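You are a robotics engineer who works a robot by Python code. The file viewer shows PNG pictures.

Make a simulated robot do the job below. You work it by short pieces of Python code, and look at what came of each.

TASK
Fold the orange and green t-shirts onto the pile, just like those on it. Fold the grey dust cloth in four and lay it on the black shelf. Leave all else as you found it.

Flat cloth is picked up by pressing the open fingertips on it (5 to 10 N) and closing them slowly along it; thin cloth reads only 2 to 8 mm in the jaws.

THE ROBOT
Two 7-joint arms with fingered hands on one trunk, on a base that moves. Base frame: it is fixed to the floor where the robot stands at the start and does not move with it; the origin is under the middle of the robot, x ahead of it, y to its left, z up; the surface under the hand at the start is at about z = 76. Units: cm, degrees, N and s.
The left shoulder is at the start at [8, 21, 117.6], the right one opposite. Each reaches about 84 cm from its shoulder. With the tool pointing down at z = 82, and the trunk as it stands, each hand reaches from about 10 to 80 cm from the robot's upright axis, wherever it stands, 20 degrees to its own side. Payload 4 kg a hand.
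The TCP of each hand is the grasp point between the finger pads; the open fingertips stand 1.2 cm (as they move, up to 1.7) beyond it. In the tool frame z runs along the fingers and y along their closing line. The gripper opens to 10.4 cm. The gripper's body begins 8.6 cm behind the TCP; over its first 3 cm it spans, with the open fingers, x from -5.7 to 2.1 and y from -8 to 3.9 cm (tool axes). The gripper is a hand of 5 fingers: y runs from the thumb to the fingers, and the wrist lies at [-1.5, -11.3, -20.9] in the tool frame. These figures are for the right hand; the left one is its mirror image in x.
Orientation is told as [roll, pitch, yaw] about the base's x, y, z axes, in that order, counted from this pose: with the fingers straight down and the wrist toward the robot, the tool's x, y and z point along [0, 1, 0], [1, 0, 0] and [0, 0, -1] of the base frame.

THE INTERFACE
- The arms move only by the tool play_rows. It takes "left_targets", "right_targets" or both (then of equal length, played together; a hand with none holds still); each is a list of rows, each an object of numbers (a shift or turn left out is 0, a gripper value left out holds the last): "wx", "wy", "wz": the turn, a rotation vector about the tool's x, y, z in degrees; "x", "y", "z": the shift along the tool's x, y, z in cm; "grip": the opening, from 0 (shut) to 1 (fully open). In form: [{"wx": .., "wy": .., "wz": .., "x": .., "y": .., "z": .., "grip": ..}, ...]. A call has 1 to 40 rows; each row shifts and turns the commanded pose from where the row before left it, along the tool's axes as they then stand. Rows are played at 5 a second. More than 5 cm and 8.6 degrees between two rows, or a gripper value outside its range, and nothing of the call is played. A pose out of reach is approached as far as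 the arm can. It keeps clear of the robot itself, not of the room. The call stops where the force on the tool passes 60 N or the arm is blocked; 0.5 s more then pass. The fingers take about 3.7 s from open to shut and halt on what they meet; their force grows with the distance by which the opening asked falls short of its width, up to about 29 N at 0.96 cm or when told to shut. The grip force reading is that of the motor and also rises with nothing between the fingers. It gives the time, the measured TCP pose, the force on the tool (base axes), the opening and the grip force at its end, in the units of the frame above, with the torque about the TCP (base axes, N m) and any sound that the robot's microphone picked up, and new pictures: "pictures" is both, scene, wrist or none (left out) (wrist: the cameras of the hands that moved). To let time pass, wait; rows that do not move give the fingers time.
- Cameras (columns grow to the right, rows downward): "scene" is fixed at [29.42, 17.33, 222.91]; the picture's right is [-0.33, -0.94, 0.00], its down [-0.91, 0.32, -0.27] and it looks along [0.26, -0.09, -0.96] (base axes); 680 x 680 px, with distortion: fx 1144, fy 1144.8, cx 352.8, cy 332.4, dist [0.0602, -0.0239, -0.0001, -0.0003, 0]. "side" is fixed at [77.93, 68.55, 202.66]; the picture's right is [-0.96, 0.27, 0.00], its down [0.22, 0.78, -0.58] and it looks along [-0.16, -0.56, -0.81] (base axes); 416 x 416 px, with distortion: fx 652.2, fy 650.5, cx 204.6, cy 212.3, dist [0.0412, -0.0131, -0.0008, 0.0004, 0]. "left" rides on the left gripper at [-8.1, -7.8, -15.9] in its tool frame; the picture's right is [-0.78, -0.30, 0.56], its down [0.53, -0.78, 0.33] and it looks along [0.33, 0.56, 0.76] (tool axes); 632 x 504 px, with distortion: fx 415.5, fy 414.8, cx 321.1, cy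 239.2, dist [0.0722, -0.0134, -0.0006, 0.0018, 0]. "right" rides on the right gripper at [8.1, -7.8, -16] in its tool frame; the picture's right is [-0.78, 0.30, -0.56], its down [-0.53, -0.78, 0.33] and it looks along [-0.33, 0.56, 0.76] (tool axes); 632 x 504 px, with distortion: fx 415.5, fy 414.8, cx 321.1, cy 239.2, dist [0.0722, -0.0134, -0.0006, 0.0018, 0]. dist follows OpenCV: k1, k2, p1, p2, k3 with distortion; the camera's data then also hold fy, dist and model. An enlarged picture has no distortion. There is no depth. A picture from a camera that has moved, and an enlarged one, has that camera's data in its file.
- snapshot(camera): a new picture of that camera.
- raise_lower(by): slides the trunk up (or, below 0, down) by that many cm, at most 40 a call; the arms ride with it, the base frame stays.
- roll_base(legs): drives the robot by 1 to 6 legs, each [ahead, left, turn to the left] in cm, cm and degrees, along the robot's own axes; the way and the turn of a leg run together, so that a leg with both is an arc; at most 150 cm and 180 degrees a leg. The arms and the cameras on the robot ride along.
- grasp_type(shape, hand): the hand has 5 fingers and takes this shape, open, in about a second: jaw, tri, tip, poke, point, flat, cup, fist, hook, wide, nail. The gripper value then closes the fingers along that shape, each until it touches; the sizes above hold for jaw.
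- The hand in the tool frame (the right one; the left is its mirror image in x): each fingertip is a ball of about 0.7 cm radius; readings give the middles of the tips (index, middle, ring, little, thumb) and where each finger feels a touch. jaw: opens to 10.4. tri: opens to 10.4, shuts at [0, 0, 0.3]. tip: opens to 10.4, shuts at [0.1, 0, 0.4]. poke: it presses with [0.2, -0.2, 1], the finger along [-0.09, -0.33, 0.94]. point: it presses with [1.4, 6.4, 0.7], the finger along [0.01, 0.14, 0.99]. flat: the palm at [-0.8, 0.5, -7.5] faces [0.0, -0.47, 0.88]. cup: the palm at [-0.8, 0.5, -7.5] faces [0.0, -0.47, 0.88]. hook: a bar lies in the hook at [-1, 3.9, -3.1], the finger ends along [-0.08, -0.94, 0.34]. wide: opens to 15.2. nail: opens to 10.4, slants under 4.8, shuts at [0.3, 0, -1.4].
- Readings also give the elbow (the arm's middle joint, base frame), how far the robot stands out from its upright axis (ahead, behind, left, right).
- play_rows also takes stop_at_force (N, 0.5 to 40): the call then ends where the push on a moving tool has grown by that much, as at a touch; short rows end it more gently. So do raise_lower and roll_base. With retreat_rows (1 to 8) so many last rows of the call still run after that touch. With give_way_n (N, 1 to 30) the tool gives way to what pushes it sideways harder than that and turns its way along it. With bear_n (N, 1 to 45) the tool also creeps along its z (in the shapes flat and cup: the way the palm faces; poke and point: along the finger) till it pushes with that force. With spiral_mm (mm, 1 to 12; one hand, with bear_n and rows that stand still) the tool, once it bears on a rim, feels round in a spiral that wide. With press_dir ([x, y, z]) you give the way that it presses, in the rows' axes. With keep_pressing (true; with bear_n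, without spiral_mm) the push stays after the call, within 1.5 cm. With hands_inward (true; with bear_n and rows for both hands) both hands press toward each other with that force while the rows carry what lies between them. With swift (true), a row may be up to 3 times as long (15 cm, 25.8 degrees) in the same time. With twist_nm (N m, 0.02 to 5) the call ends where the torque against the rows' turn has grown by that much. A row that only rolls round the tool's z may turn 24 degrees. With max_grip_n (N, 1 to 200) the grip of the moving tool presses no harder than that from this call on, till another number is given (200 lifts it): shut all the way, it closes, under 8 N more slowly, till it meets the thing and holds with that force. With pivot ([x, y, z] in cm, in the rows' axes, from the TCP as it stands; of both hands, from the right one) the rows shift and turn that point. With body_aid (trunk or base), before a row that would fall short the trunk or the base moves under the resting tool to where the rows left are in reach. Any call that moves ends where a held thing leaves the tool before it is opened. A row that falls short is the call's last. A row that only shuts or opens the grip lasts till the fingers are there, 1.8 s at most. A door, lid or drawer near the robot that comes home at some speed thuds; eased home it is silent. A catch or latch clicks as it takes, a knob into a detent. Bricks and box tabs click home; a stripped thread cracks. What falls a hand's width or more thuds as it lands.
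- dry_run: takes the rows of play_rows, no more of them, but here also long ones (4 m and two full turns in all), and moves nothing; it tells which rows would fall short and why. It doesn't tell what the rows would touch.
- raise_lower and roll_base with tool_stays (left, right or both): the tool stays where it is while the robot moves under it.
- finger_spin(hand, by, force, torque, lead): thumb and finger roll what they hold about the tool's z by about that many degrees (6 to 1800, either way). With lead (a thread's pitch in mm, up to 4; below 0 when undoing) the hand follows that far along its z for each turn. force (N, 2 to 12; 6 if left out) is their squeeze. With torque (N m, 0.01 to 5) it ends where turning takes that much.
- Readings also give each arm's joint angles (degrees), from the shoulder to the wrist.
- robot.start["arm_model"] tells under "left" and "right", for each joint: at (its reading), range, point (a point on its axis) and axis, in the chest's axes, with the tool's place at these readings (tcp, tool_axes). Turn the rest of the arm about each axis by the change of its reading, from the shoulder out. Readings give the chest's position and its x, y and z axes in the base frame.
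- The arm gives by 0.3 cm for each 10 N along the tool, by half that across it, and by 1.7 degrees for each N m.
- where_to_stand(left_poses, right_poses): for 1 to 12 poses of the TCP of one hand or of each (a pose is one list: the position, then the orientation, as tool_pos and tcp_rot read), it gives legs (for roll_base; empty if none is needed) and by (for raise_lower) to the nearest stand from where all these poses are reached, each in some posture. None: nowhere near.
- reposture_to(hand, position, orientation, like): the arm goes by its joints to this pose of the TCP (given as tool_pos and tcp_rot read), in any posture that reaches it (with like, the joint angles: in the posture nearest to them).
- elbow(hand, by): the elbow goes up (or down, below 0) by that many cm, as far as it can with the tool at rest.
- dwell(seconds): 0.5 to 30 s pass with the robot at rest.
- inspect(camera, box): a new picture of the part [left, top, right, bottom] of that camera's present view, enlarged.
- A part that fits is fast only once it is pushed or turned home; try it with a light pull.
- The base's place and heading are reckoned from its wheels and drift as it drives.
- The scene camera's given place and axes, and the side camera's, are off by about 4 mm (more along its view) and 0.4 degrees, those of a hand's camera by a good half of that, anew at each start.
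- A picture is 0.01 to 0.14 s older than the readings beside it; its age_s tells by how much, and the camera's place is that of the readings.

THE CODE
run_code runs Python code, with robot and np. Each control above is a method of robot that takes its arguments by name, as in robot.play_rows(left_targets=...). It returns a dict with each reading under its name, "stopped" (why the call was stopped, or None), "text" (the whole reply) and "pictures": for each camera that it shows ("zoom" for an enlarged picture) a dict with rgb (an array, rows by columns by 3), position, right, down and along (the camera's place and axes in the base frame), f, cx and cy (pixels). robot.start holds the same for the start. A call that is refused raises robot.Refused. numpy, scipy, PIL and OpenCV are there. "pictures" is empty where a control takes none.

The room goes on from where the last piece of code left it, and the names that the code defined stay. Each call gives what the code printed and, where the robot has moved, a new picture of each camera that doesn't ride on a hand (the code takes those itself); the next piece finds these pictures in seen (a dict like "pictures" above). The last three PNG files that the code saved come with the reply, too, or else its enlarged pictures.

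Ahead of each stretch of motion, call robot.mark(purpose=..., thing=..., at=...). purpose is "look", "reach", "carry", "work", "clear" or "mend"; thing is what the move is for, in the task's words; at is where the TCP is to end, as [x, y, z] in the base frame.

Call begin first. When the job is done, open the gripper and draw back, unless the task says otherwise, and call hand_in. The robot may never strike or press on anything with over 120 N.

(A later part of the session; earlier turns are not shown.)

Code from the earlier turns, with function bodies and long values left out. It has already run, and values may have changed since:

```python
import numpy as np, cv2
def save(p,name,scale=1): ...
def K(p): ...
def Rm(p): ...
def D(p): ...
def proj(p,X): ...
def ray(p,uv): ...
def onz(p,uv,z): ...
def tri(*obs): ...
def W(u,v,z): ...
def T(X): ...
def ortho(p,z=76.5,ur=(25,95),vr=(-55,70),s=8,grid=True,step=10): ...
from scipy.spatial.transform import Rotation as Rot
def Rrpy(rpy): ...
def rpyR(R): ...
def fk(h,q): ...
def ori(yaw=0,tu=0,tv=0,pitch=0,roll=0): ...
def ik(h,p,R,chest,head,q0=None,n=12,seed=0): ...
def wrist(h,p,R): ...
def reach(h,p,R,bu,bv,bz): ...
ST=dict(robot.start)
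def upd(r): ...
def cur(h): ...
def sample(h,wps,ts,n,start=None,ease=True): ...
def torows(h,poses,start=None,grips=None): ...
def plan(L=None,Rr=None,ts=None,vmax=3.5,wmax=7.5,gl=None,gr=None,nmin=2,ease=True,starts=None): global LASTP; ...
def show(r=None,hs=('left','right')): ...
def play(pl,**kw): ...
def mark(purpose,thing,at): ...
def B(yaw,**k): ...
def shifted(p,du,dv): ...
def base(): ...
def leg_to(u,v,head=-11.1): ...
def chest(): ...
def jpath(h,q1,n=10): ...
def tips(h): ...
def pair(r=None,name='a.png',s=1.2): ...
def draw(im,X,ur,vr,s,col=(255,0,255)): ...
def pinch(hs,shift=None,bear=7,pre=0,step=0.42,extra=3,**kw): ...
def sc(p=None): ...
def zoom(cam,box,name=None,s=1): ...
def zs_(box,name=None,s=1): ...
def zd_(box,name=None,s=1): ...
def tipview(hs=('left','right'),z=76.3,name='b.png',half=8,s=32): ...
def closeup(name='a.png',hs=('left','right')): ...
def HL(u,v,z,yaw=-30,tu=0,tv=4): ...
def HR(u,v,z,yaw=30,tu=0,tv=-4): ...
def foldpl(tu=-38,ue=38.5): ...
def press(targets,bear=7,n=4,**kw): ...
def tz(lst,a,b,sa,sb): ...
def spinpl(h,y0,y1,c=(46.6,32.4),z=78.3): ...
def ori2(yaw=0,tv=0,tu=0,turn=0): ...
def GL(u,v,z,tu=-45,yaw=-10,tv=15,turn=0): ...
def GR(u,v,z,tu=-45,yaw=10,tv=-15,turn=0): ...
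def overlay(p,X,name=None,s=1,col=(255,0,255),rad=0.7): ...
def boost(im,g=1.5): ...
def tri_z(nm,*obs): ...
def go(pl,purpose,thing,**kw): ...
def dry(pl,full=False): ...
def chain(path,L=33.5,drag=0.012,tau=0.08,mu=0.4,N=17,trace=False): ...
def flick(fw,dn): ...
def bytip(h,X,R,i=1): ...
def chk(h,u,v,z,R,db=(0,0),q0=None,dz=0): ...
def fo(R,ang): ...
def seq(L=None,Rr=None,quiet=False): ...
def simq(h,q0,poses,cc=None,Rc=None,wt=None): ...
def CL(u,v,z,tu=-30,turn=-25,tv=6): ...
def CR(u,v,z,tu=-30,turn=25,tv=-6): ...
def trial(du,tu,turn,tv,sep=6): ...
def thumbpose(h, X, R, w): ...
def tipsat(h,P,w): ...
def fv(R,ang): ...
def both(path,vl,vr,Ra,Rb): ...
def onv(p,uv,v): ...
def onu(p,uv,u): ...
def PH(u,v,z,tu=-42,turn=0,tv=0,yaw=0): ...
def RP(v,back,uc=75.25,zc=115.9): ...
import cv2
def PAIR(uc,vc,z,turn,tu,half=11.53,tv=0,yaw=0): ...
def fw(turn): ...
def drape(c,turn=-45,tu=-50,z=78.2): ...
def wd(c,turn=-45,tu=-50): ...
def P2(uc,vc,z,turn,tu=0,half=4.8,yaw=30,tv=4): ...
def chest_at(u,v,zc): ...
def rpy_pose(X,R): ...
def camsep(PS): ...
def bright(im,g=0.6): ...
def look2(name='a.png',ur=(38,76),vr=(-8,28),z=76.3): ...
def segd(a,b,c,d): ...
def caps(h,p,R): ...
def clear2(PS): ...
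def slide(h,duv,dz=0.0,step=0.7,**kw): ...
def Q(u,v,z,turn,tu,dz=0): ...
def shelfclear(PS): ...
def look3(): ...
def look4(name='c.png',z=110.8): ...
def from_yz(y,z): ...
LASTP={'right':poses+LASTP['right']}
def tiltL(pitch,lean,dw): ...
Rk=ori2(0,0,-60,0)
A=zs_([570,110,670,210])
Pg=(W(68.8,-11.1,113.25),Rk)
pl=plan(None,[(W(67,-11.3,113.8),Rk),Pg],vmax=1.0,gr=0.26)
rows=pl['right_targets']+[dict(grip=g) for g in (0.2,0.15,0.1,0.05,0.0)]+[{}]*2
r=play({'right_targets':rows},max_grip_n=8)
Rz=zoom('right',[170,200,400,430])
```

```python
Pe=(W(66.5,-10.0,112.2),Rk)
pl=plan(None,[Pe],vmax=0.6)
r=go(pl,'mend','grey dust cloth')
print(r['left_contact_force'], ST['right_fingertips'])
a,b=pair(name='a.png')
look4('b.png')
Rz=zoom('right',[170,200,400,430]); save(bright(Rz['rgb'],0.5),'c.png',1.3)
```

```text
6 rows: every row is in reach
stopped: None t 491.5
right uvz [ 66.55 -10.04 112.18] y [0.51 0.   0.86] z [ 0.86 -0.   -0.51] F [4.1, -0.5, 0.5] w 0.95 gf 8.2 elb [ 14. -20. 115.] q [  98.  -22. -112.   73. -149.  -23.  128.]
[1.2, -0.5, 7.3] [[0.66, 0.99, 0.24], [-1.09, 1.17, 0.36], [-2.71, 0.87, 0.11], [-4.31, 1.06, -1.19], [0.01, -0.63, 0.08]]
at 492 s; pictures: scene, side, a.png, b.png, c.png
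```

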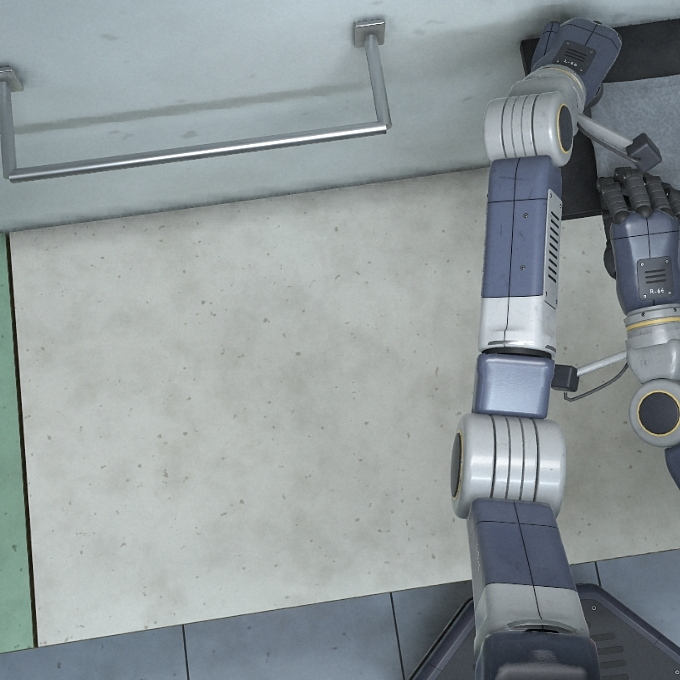

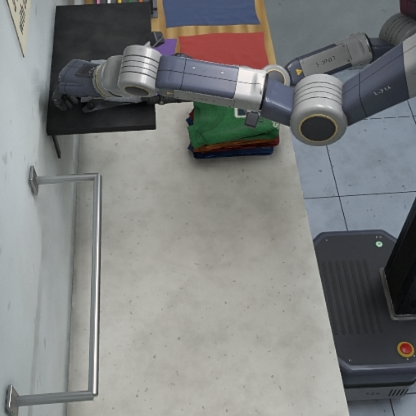

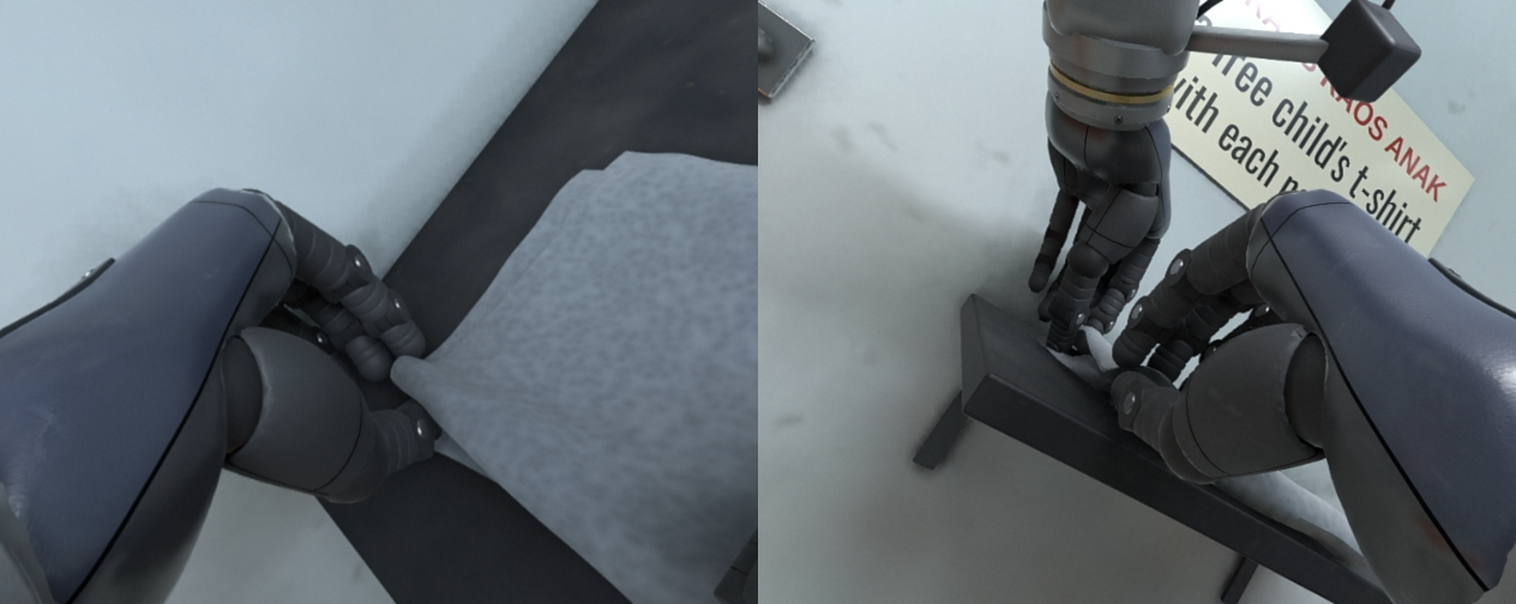

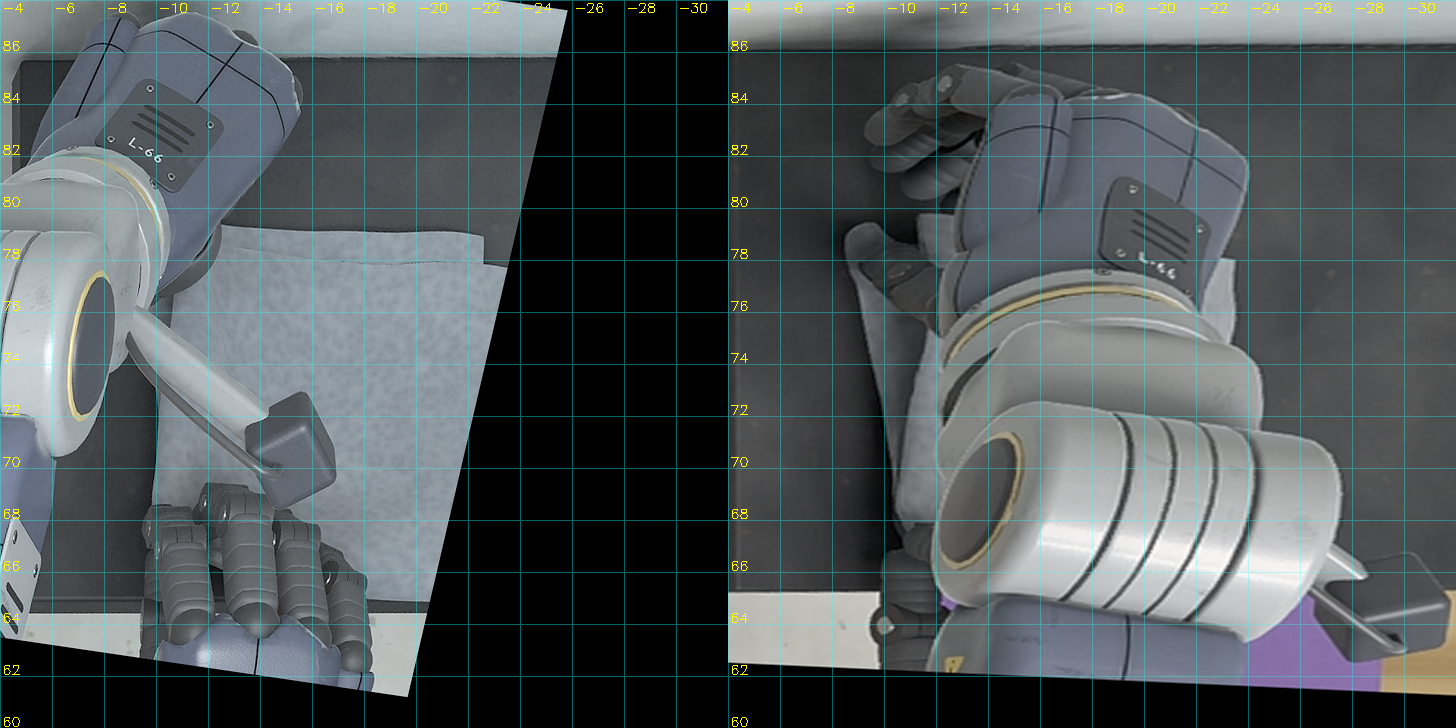

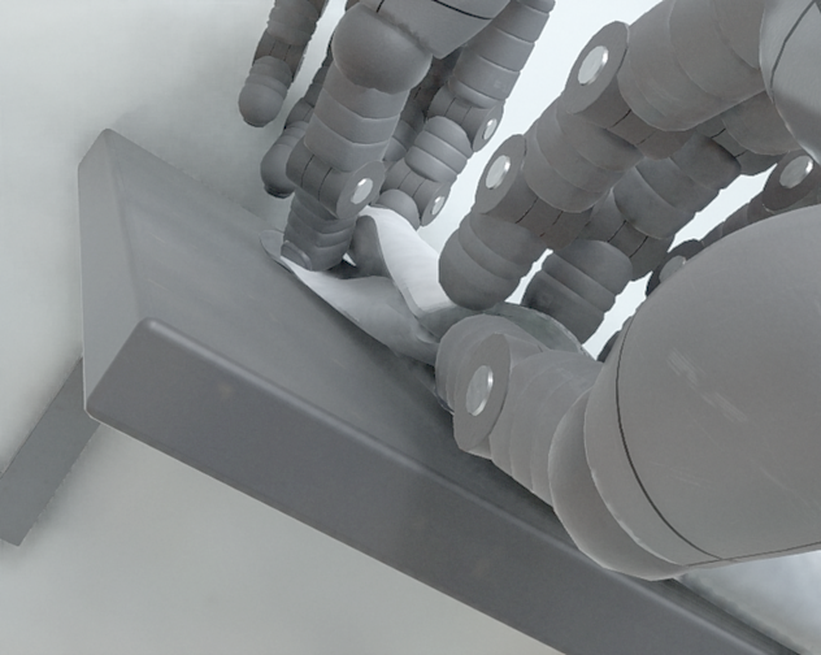

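```python
pR,RRc=cur('right'); p0=T(pR)
poses=[(W(p0[0]-k*0.5,p0[1],p0[2]+k),RRc) for k in (0.15,0.3,0.4)]
Rm_=ori2(0,0,-45,8)
pl2=plan(None,[(W(p0[0]-3.0,p0[1]-0.2,p0[2]+0.5),RRc),(W(59,-16,113.5),ori2(0,0,-54,4)),(W(55,-30,116),Rm_)],ts=[0.25,0.55,1],vmax=2.6,starts={'right':poses[-1]})
LASTP={'right':poses+LASTP['right']}
pl={'right_targets':torows('right',LASTP['right'],None,{0:0.25})}
print(clear2({'right':LASTP['right'],'left':[cur('left')]*len(LASTP['right'])}))
r=go(pl,'clear','grey dust cloth')
a,b=pair(name='a.png')
look4('b.png')
```

```text
4.06082368053322
18 rows: every row is in reach
stopped: None t 495.9
right uvz [ 54.97 -30.16 115.95] y [0.7  0.1  0.71] z [ 0.7   0.11 -0.7 ] F [2.0, -0.4, 0.7] w 2.72 gf 0.1 elb [  6. -22. 115.] q [  52.  -19.  -31.  117. -127.   38.  119.]
at 496 s; pictures: scene, side, a.png, b.png
```

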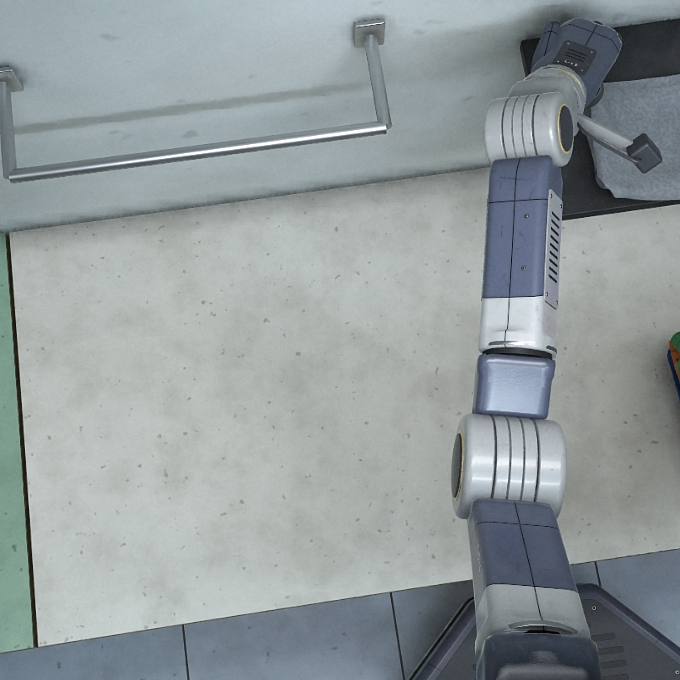

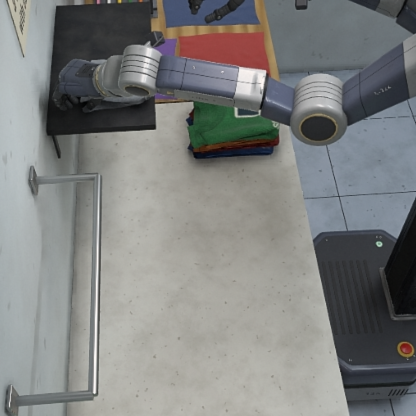

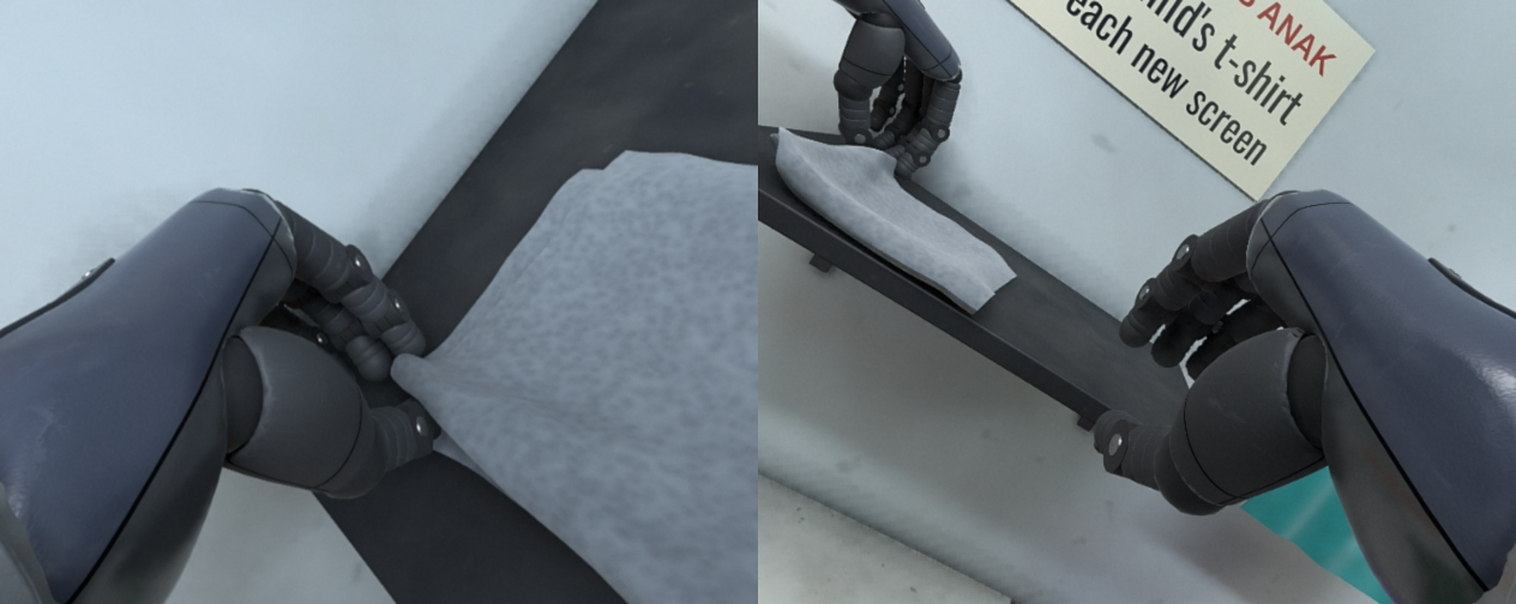

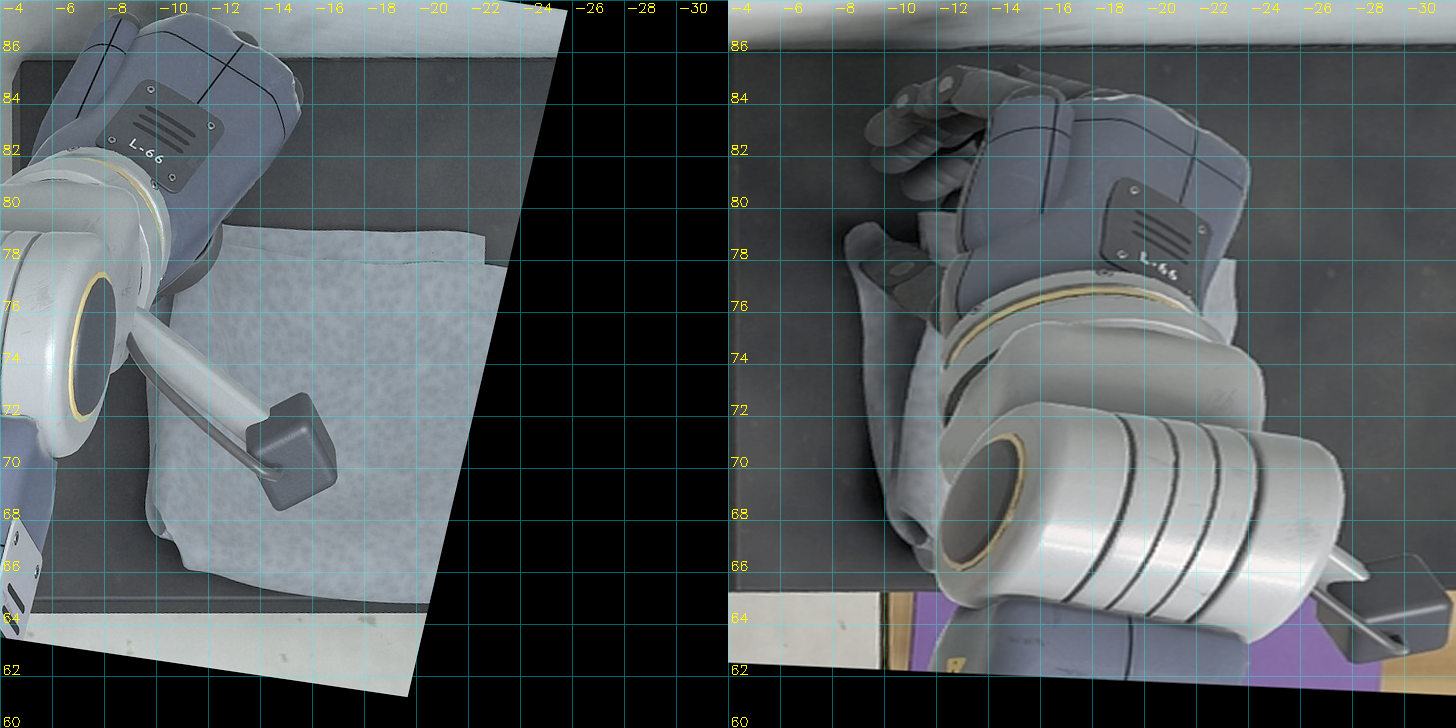

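```python
pL,RLc=cur('left'); p0=T(pL)
RS=ori2(0,0,-20,-18)
Ph=thumbpose('left',(74.8,-16.2,113.0),RS,1.5)
wl=[(W(p0[0]-0.5,p0[1]+0.5,p0[2]+2.0),RLc),(W(77.5,-11.5,115.8),Rot.from_matrix([RLc,RS]).mean().as_matrix()),Ph]
pl=plan(wl,None,vmax=1.6,wmax=5)
print(clear2({'left':LASTP['left'],'right':[cur('right')]*len(LASTP['left'])}))
r=go(pl,'reach','grey dust cloth')
a,b=pair(name='a.png')
look4('b.png')
tipview(hs=('left',),z=110.9,name='c.png',half=11,s=32)
```

```text
9.359267473687941
9 rows: every row is in reach
stopped: None t 498.1
left uvz [ 75.94 -16.61 113.12] y [ 0.9  -0.29  0.33] z [ 0.32 -0.11 -0.94] F [1.0, 1.8, -1.4] w 1.46 gf 0.0 elb [ 34.   4. 121.] q [-21.  47.  -7.  55.  -6. -46.  12.]
at 498 s; pictures: scene, side, a.png, b.png, c.png
```

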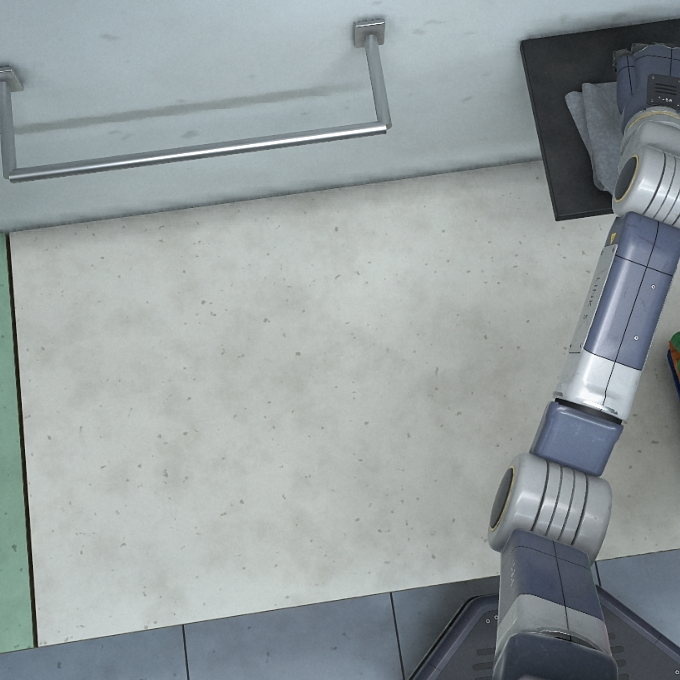

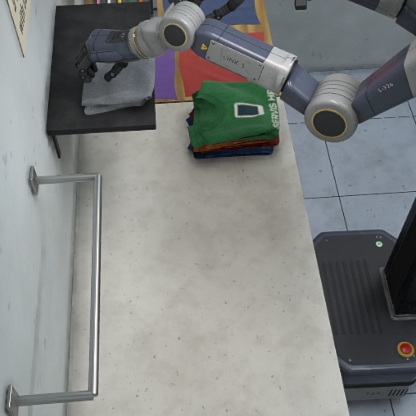

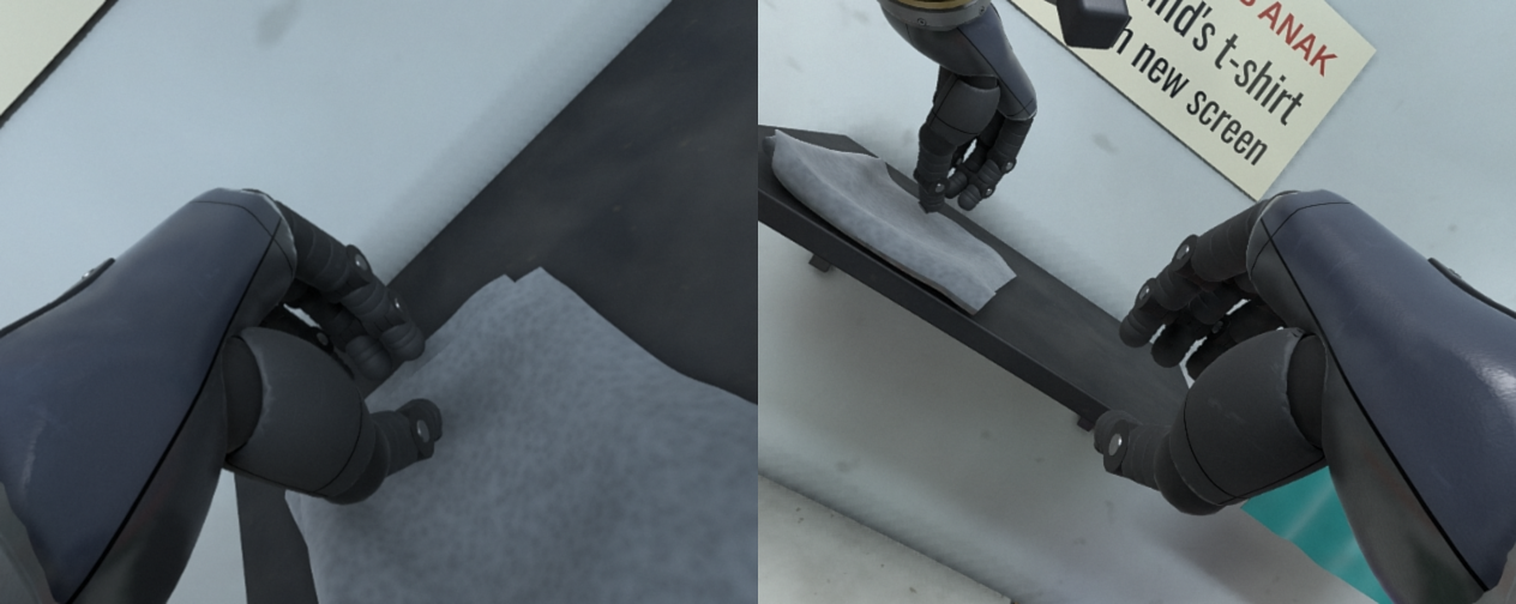

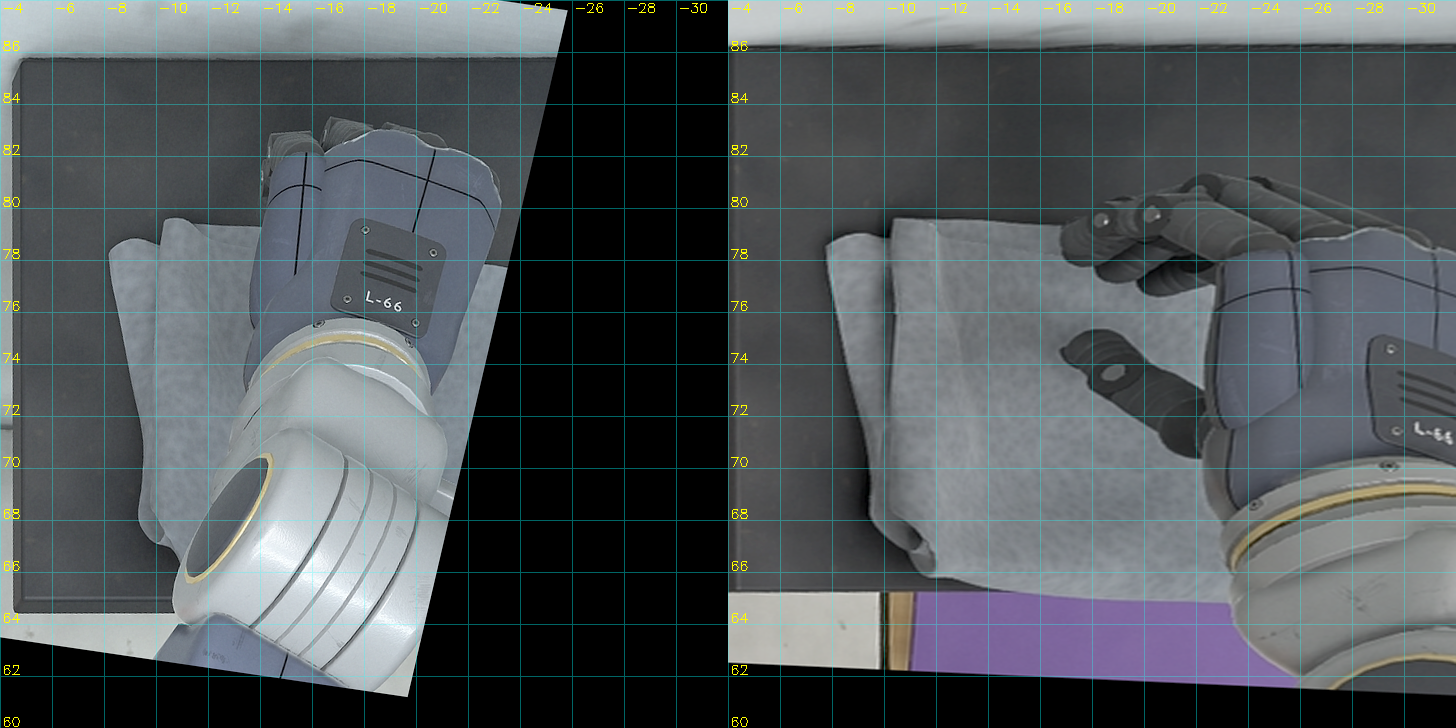

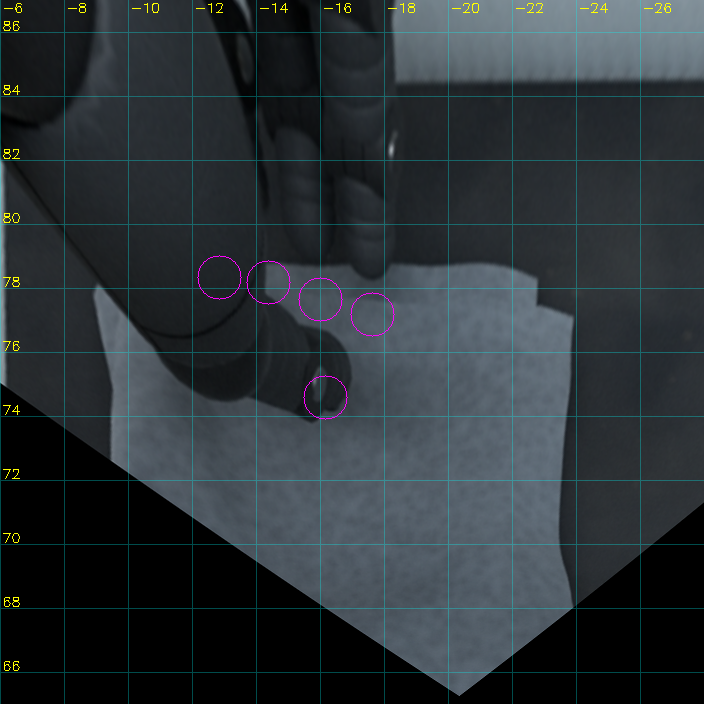

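```python
print(cur('left')); print(tips('left'))
look4('chk.png')
```

```text
(array([ 71.32, -30.92, 113.12]), array([[ 0.49,  0.82,  0.29],
       [ 0.87, -0.46, -0.16],
       [-0.  ,  0.33, -0.94]]))
[[ 72.34 -32.18 113.2 ]
 [ 73.1  -30.66 113.17]
 [ 73.95 -29.16 113.58]
 [ 74.4  -27.7  114.78]
 [ 70.08 -30.23 112.28]]
at 498 s; pictures: chk.png
```

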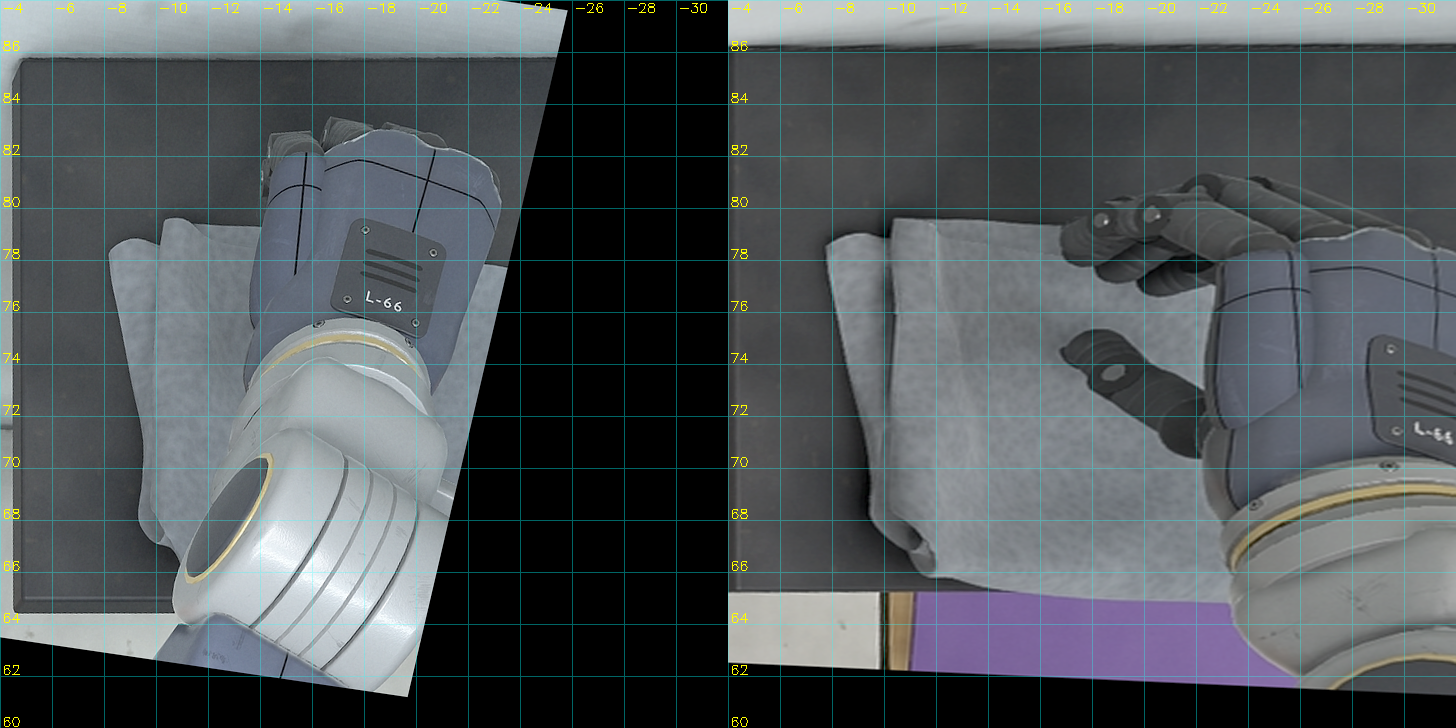

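```python
RS=ori2(0,0,-20,-18)
X=thumbpose('left',(74.8,-16.2,111.4),RS,1.5)[0]
mark('reach','grey dust cloth',X)
r=press({'left':X},bear=4.5,n=3)
print([T(t) for t in tips('left')])
r=slide('left',[1.5,0])
print([T(t) for t in tips('left')])
look4('chk.png')
```

```text
stopped: None t 499.6
left uvz [ 76.31 -16.71 111.86] y [ 0.89 -0.29  0.34] z [ 0.32 -0.11 -0.94] F [-2.6, 0.5, 4.2] w 1.33 gf 0.1 elb [ 34.   4. 121.] q [-21.  47.  -6.  52.  -6. -43.  13.]
[array([ 77.55, -17.75, 111.94]), array([ 78.01, -16.12, 111.91]), array([ 78.56, -14.48, 112.32]), array([ 78.73, -12.96, 113.52]), array([ 75.11, -16.25, 111.13])]
stopped: None t 500.6
left uvz [ 77.88 -16.82 111.9 ] y [ 0.89 -0.29  0.34] z [ 0.32 -0.11 -0.94] F [-1.4, 1.5, 3.8] w 1.62 gf 0.0 elb [ 35.   3. 122.] q [-21.  50.  -6.  47.  -5. -41.  12.]
[array([ 79.11, -17.86, 111.98]), array([ 79.57, -16.23, 111.95]), array([ 80.12, -14.59, 112.36]), array([ 80.29, -13.07, 113.56]), array([ 76.55, -16.29, 111.03])]
at 501 s; pictures: scene, side, chk.png
```

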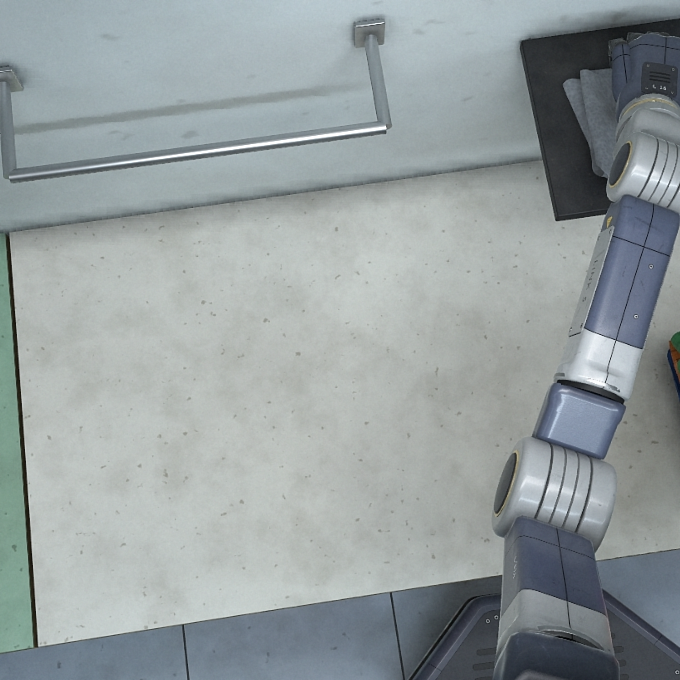

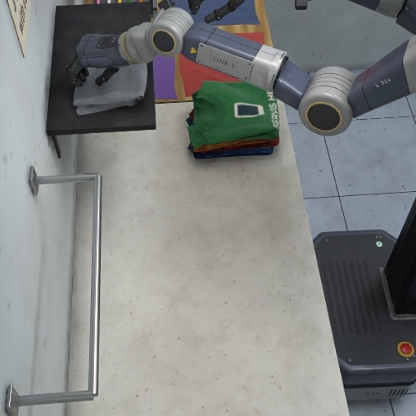

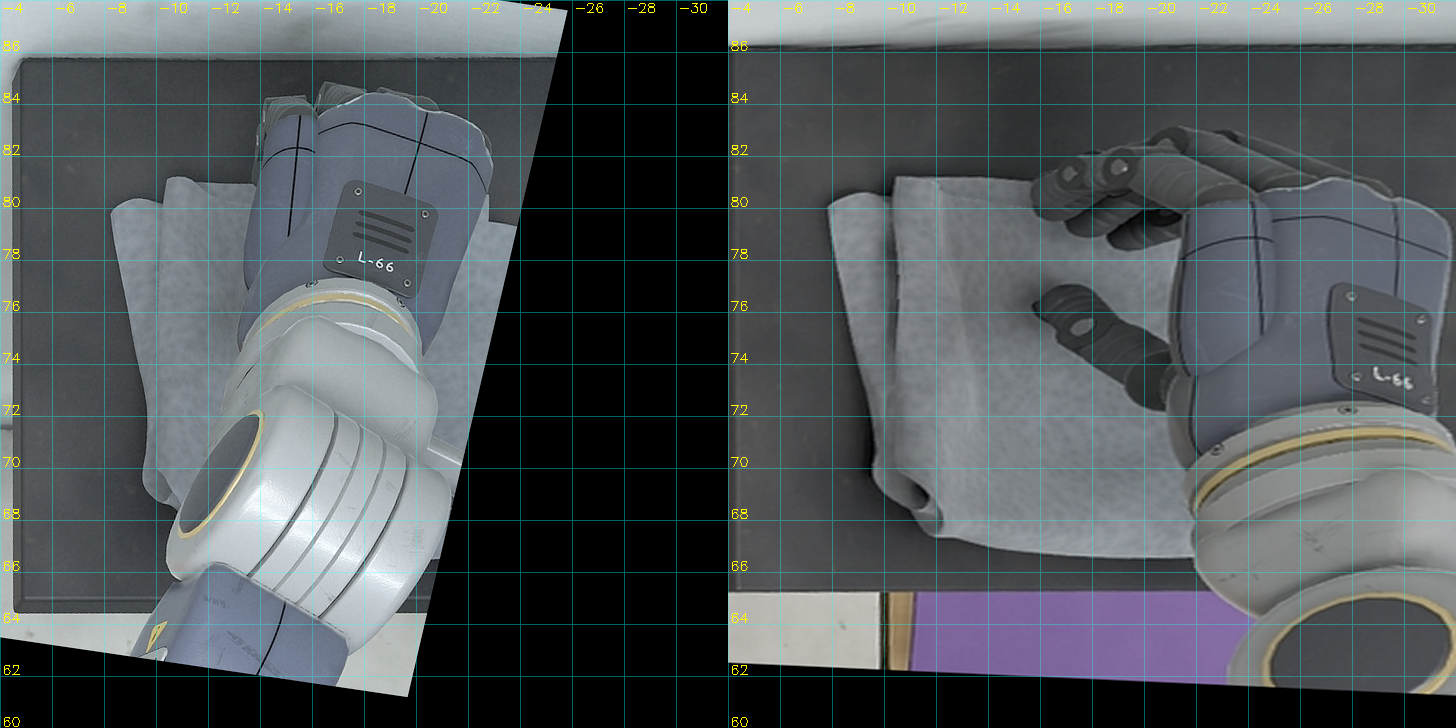

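```python
r=slide('left',[1.1,0])
p,R=cur('left'); a=T(p)
pR,RR=cur('right')
pl=plan(L=[(W(a[0]-0.2,a[1],a[2]+3.5),R),(W(a[0]-7,a[1]+1,119),R),(W(54,2,120),R)],vmax=3.0,gl={0.45:0.5,0.75:1.0})
print(len(pl['left_targets']))
for q,Q in LASTP['left']: print(np.round(T(q),1))
print([x.get('grip') for x in pl['left_targets']])
print(dry(pl)['text'])
```

```text
stopped: None t 501.6
left uvz [ 78.89 -16.78 111.94] y [ 0.9  -0.29  0.34] z [ 0.32 -0.11 -0.94] F [-0.7, 1.6, 5.8] w 1.33 gf 0.1 elb [ 36.   3. 123.] q [-20.  53.  -6.  43.  -4. -39.  12.]
16
[ 78.8 -16.8 113.5]
[ 78.7 -16.8 115.2]
[ 78.  -16.7 116.5]
[ 75.9 -16.5 117.8]
[ 73.1 -16.1 118.8]
[ 70.9 -15.4 119.1]
[ 68.7 -14.4 119.3]
[ 66.6 -13.1 119.5]
[ 64.4 -11.5 119.7]
[ 62.4  -9.7 119.8]
[ 60.4  -7.6 119.9]
[ 58.7  -5.5 119.9]
[ 57.2  -3.4 120. ]
[ 55.9  -1.4 120. ]
[ 54.8   0.4 120. ]
[ 54.   2. 120.]
[None, None, None, None, None, None, None, 0.5, None, None, None, 1.0, None, None, None, None]
16 rows: every row is in reach
every row is in reach
left fingertips at the last pose, as now bent (base frame): [[54.4, -9.6, 119.7], [55.3, -8.2, 119.7], [56.1, -6.7, 120.0], [56.6, -5.2, 121.3], [52.3, -7.8, 118.8]]
at 502 s; pictures: scene, side
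```

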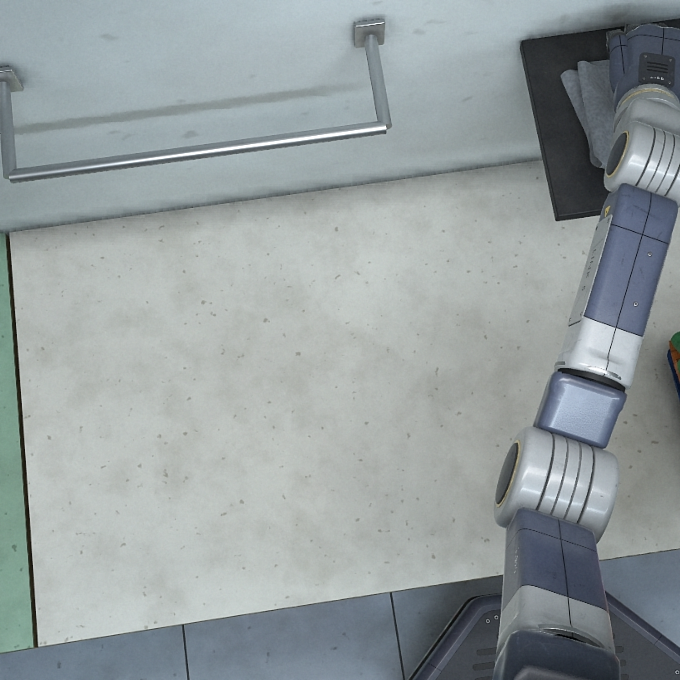

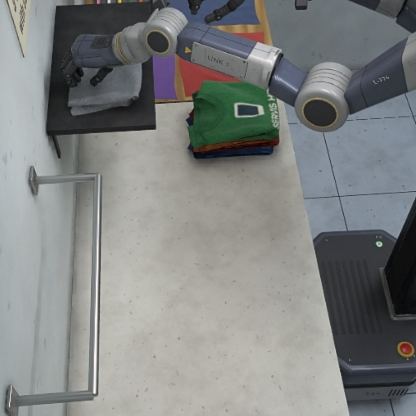

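```python
n=len(pl['left_targets'])
pl['right_targets']=[{} for _ in range(n)]
pl['right_targets'][7]={'grip':0.6}; pl['right_targets'][11]={'grip':1.0}
print(dry(pl)['text'])
mark('clear','grey dust cloth',LASTP['left'][-1][0])
r=play(pl)
look4('chk.png')
p1=zd_([35,0,165,140]); save(bright(p1['rgb'],0.75),'z1.png')
p2=zd_([170,65,300,175]); save(p2['rgb'],'z2.png')
```

```text
16 rows: every row is in reach
every row is in reach
left fingertips at the last pose, as now bent (base frame): [[54.4, -9.6, 119.7], [55.3, -8.2, 119.7], [56.1, -6.7, 120.0], [56.6, -5.2, 121.3], [52.3, -7.8, 118.8]]
right fingertips at the last pose, as now bent (base frame): [[49.9, -39.6, 117.0], [49.8, -41.3, 117.0], [49.5, -42.9, 117.4], [48.7, -44.3, 118.4], [46.9, -40.0, 114.2]]
stopped: None t 505.7
left uvz [ 54.06   2.12 119.61] y [ 0.9  -0.29  0.33] z [ 0.31 -0.11 -0.94] F [1.9, -0.3, -1.2] w 9.45 gf 0.1 elb [ 18.  11. 113.] q [ -5.  10.   1. 125.  11. -79.  -9.]
right uvz [ 55.07 -30.07 115.93] y [0.7  0.1  0.71] z [ 0.7  0.1 -0.7] F [2.0, -1.0, -0.1] w 10.3 gf 0.0 elb [  6. -22. 115.] q [  52.  -19.  -31.  117. -128.   38.  119.]
at 506 s; pictures: scene, side, chk.png, z1.png, z2.png
```

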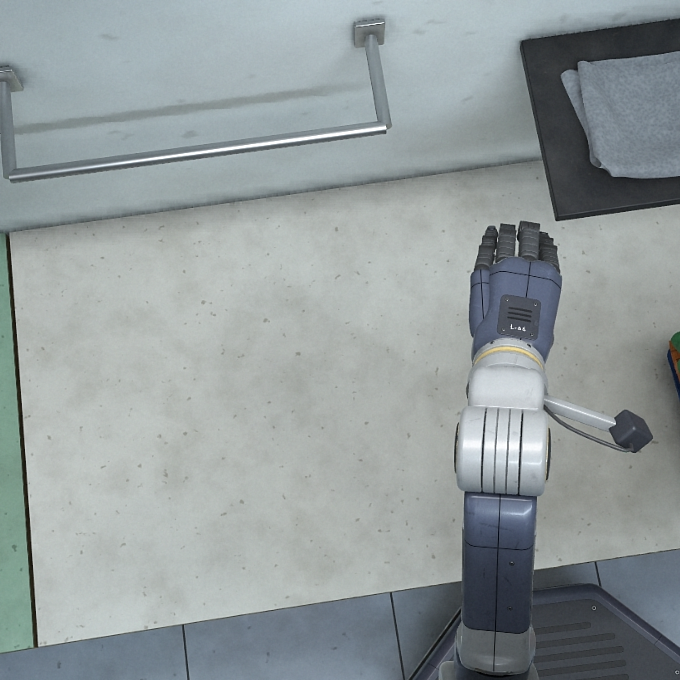

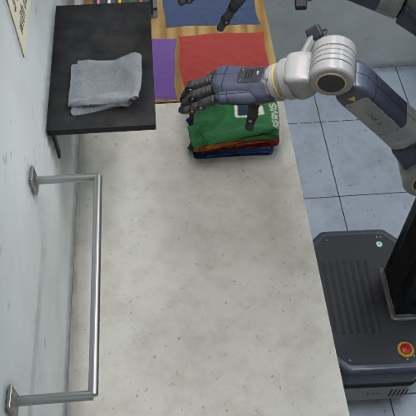

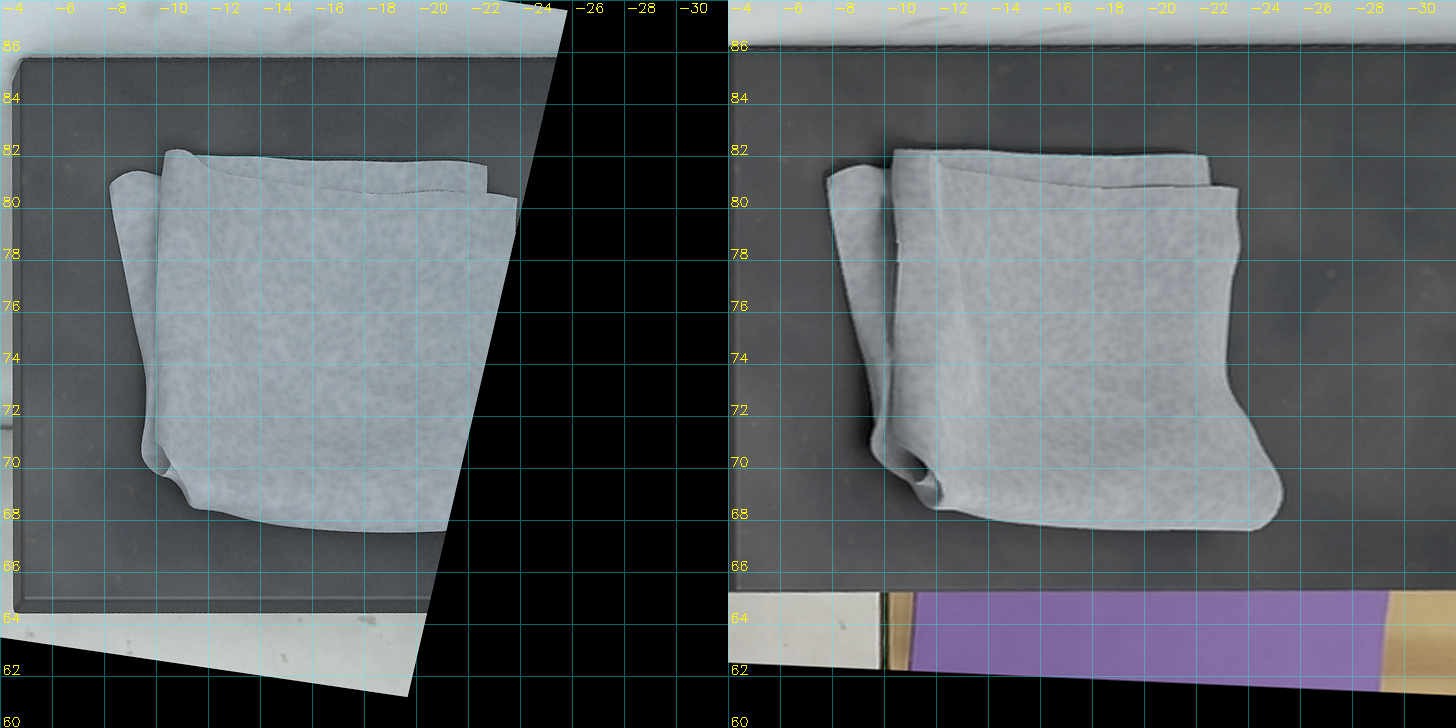

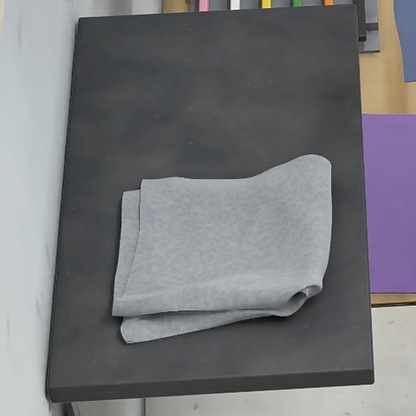

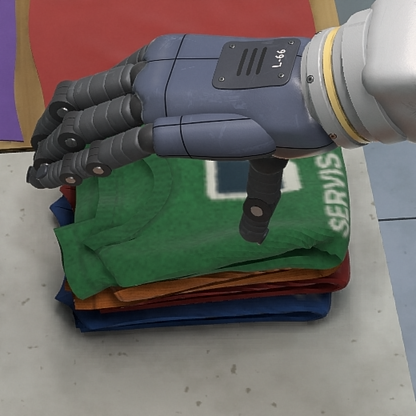

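```python
pl_=robot.snapshot(camera='left')['pictures']['left']; pr_=robot.snapshot(camera='right')['pictures']['right']
save(bright(pl_['rgb'],0.85),'l.png'); save(bright(pr_['rgb'],0.85),'r.png')
p1=zd_([60,40,155,125]); save(bright(p1['rgb'],0.8),'z1.png')
```

```text
at 509 s; pictures: l.png, r.png, z1.png
```

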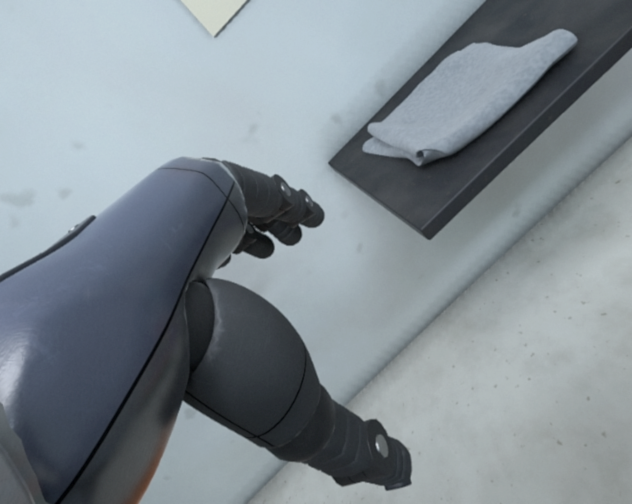

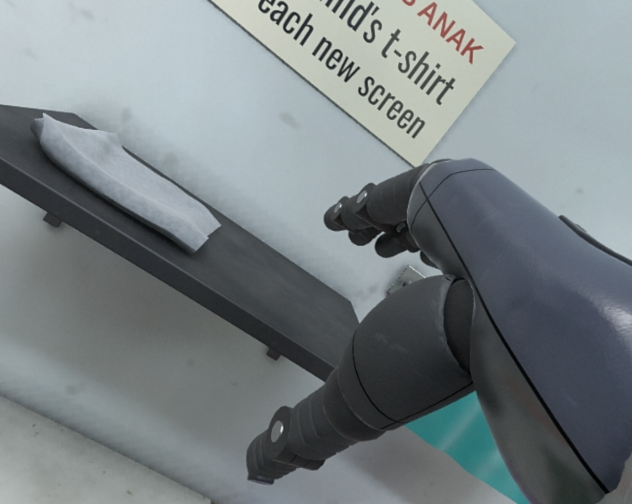

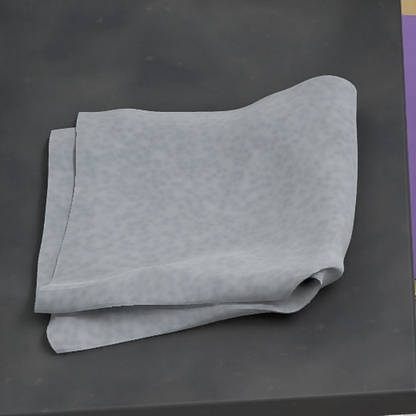

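```python
a=robot.inspect(camera='right',box=[10,80,250,272])['pictures']['zoom']
b=robot.inspect(camera='left',box=[345,5,595,205])['pictures']['zoom']
save(np.hstack([bright(a['rgb'],0.9),bright(b['rgb'],0.9)]) if a['rgb'].shape[0]==b['rgb'].shape[0] else a['rgb'],'ab.png')
def ray(p,x,y):
    d=np.array(p['along'])+np.array(p['right'])*(x-p['cx'])/p['f']+np.array(p['down'])*(y-p['cy'])/p['f']
    return np.array(p['position']),d/np.linalg.norm(d)
def hit_u(p,x,y,u):
    o,d=ray(p,x,y); A=T(o); B=T(o+d*10); t=(u-A[0])/(B[0]-A[0]); return np.round(A+t*(B-A),1)
print(a['rgb'].shape,b['rgb'].shape)
print(hit_u(pr_,220,225,69),hit_u(pr_,195,254,68.3),hit_u(pr_,45,114,69))
```

```text
(504, 632, 3) (504, 632, 3)
[ 69.  -24.1 113.4] [ 68.3 -23.8 110.6] [ 69.  -10.  112.9]
at 511 s; pictures: ab.png
```

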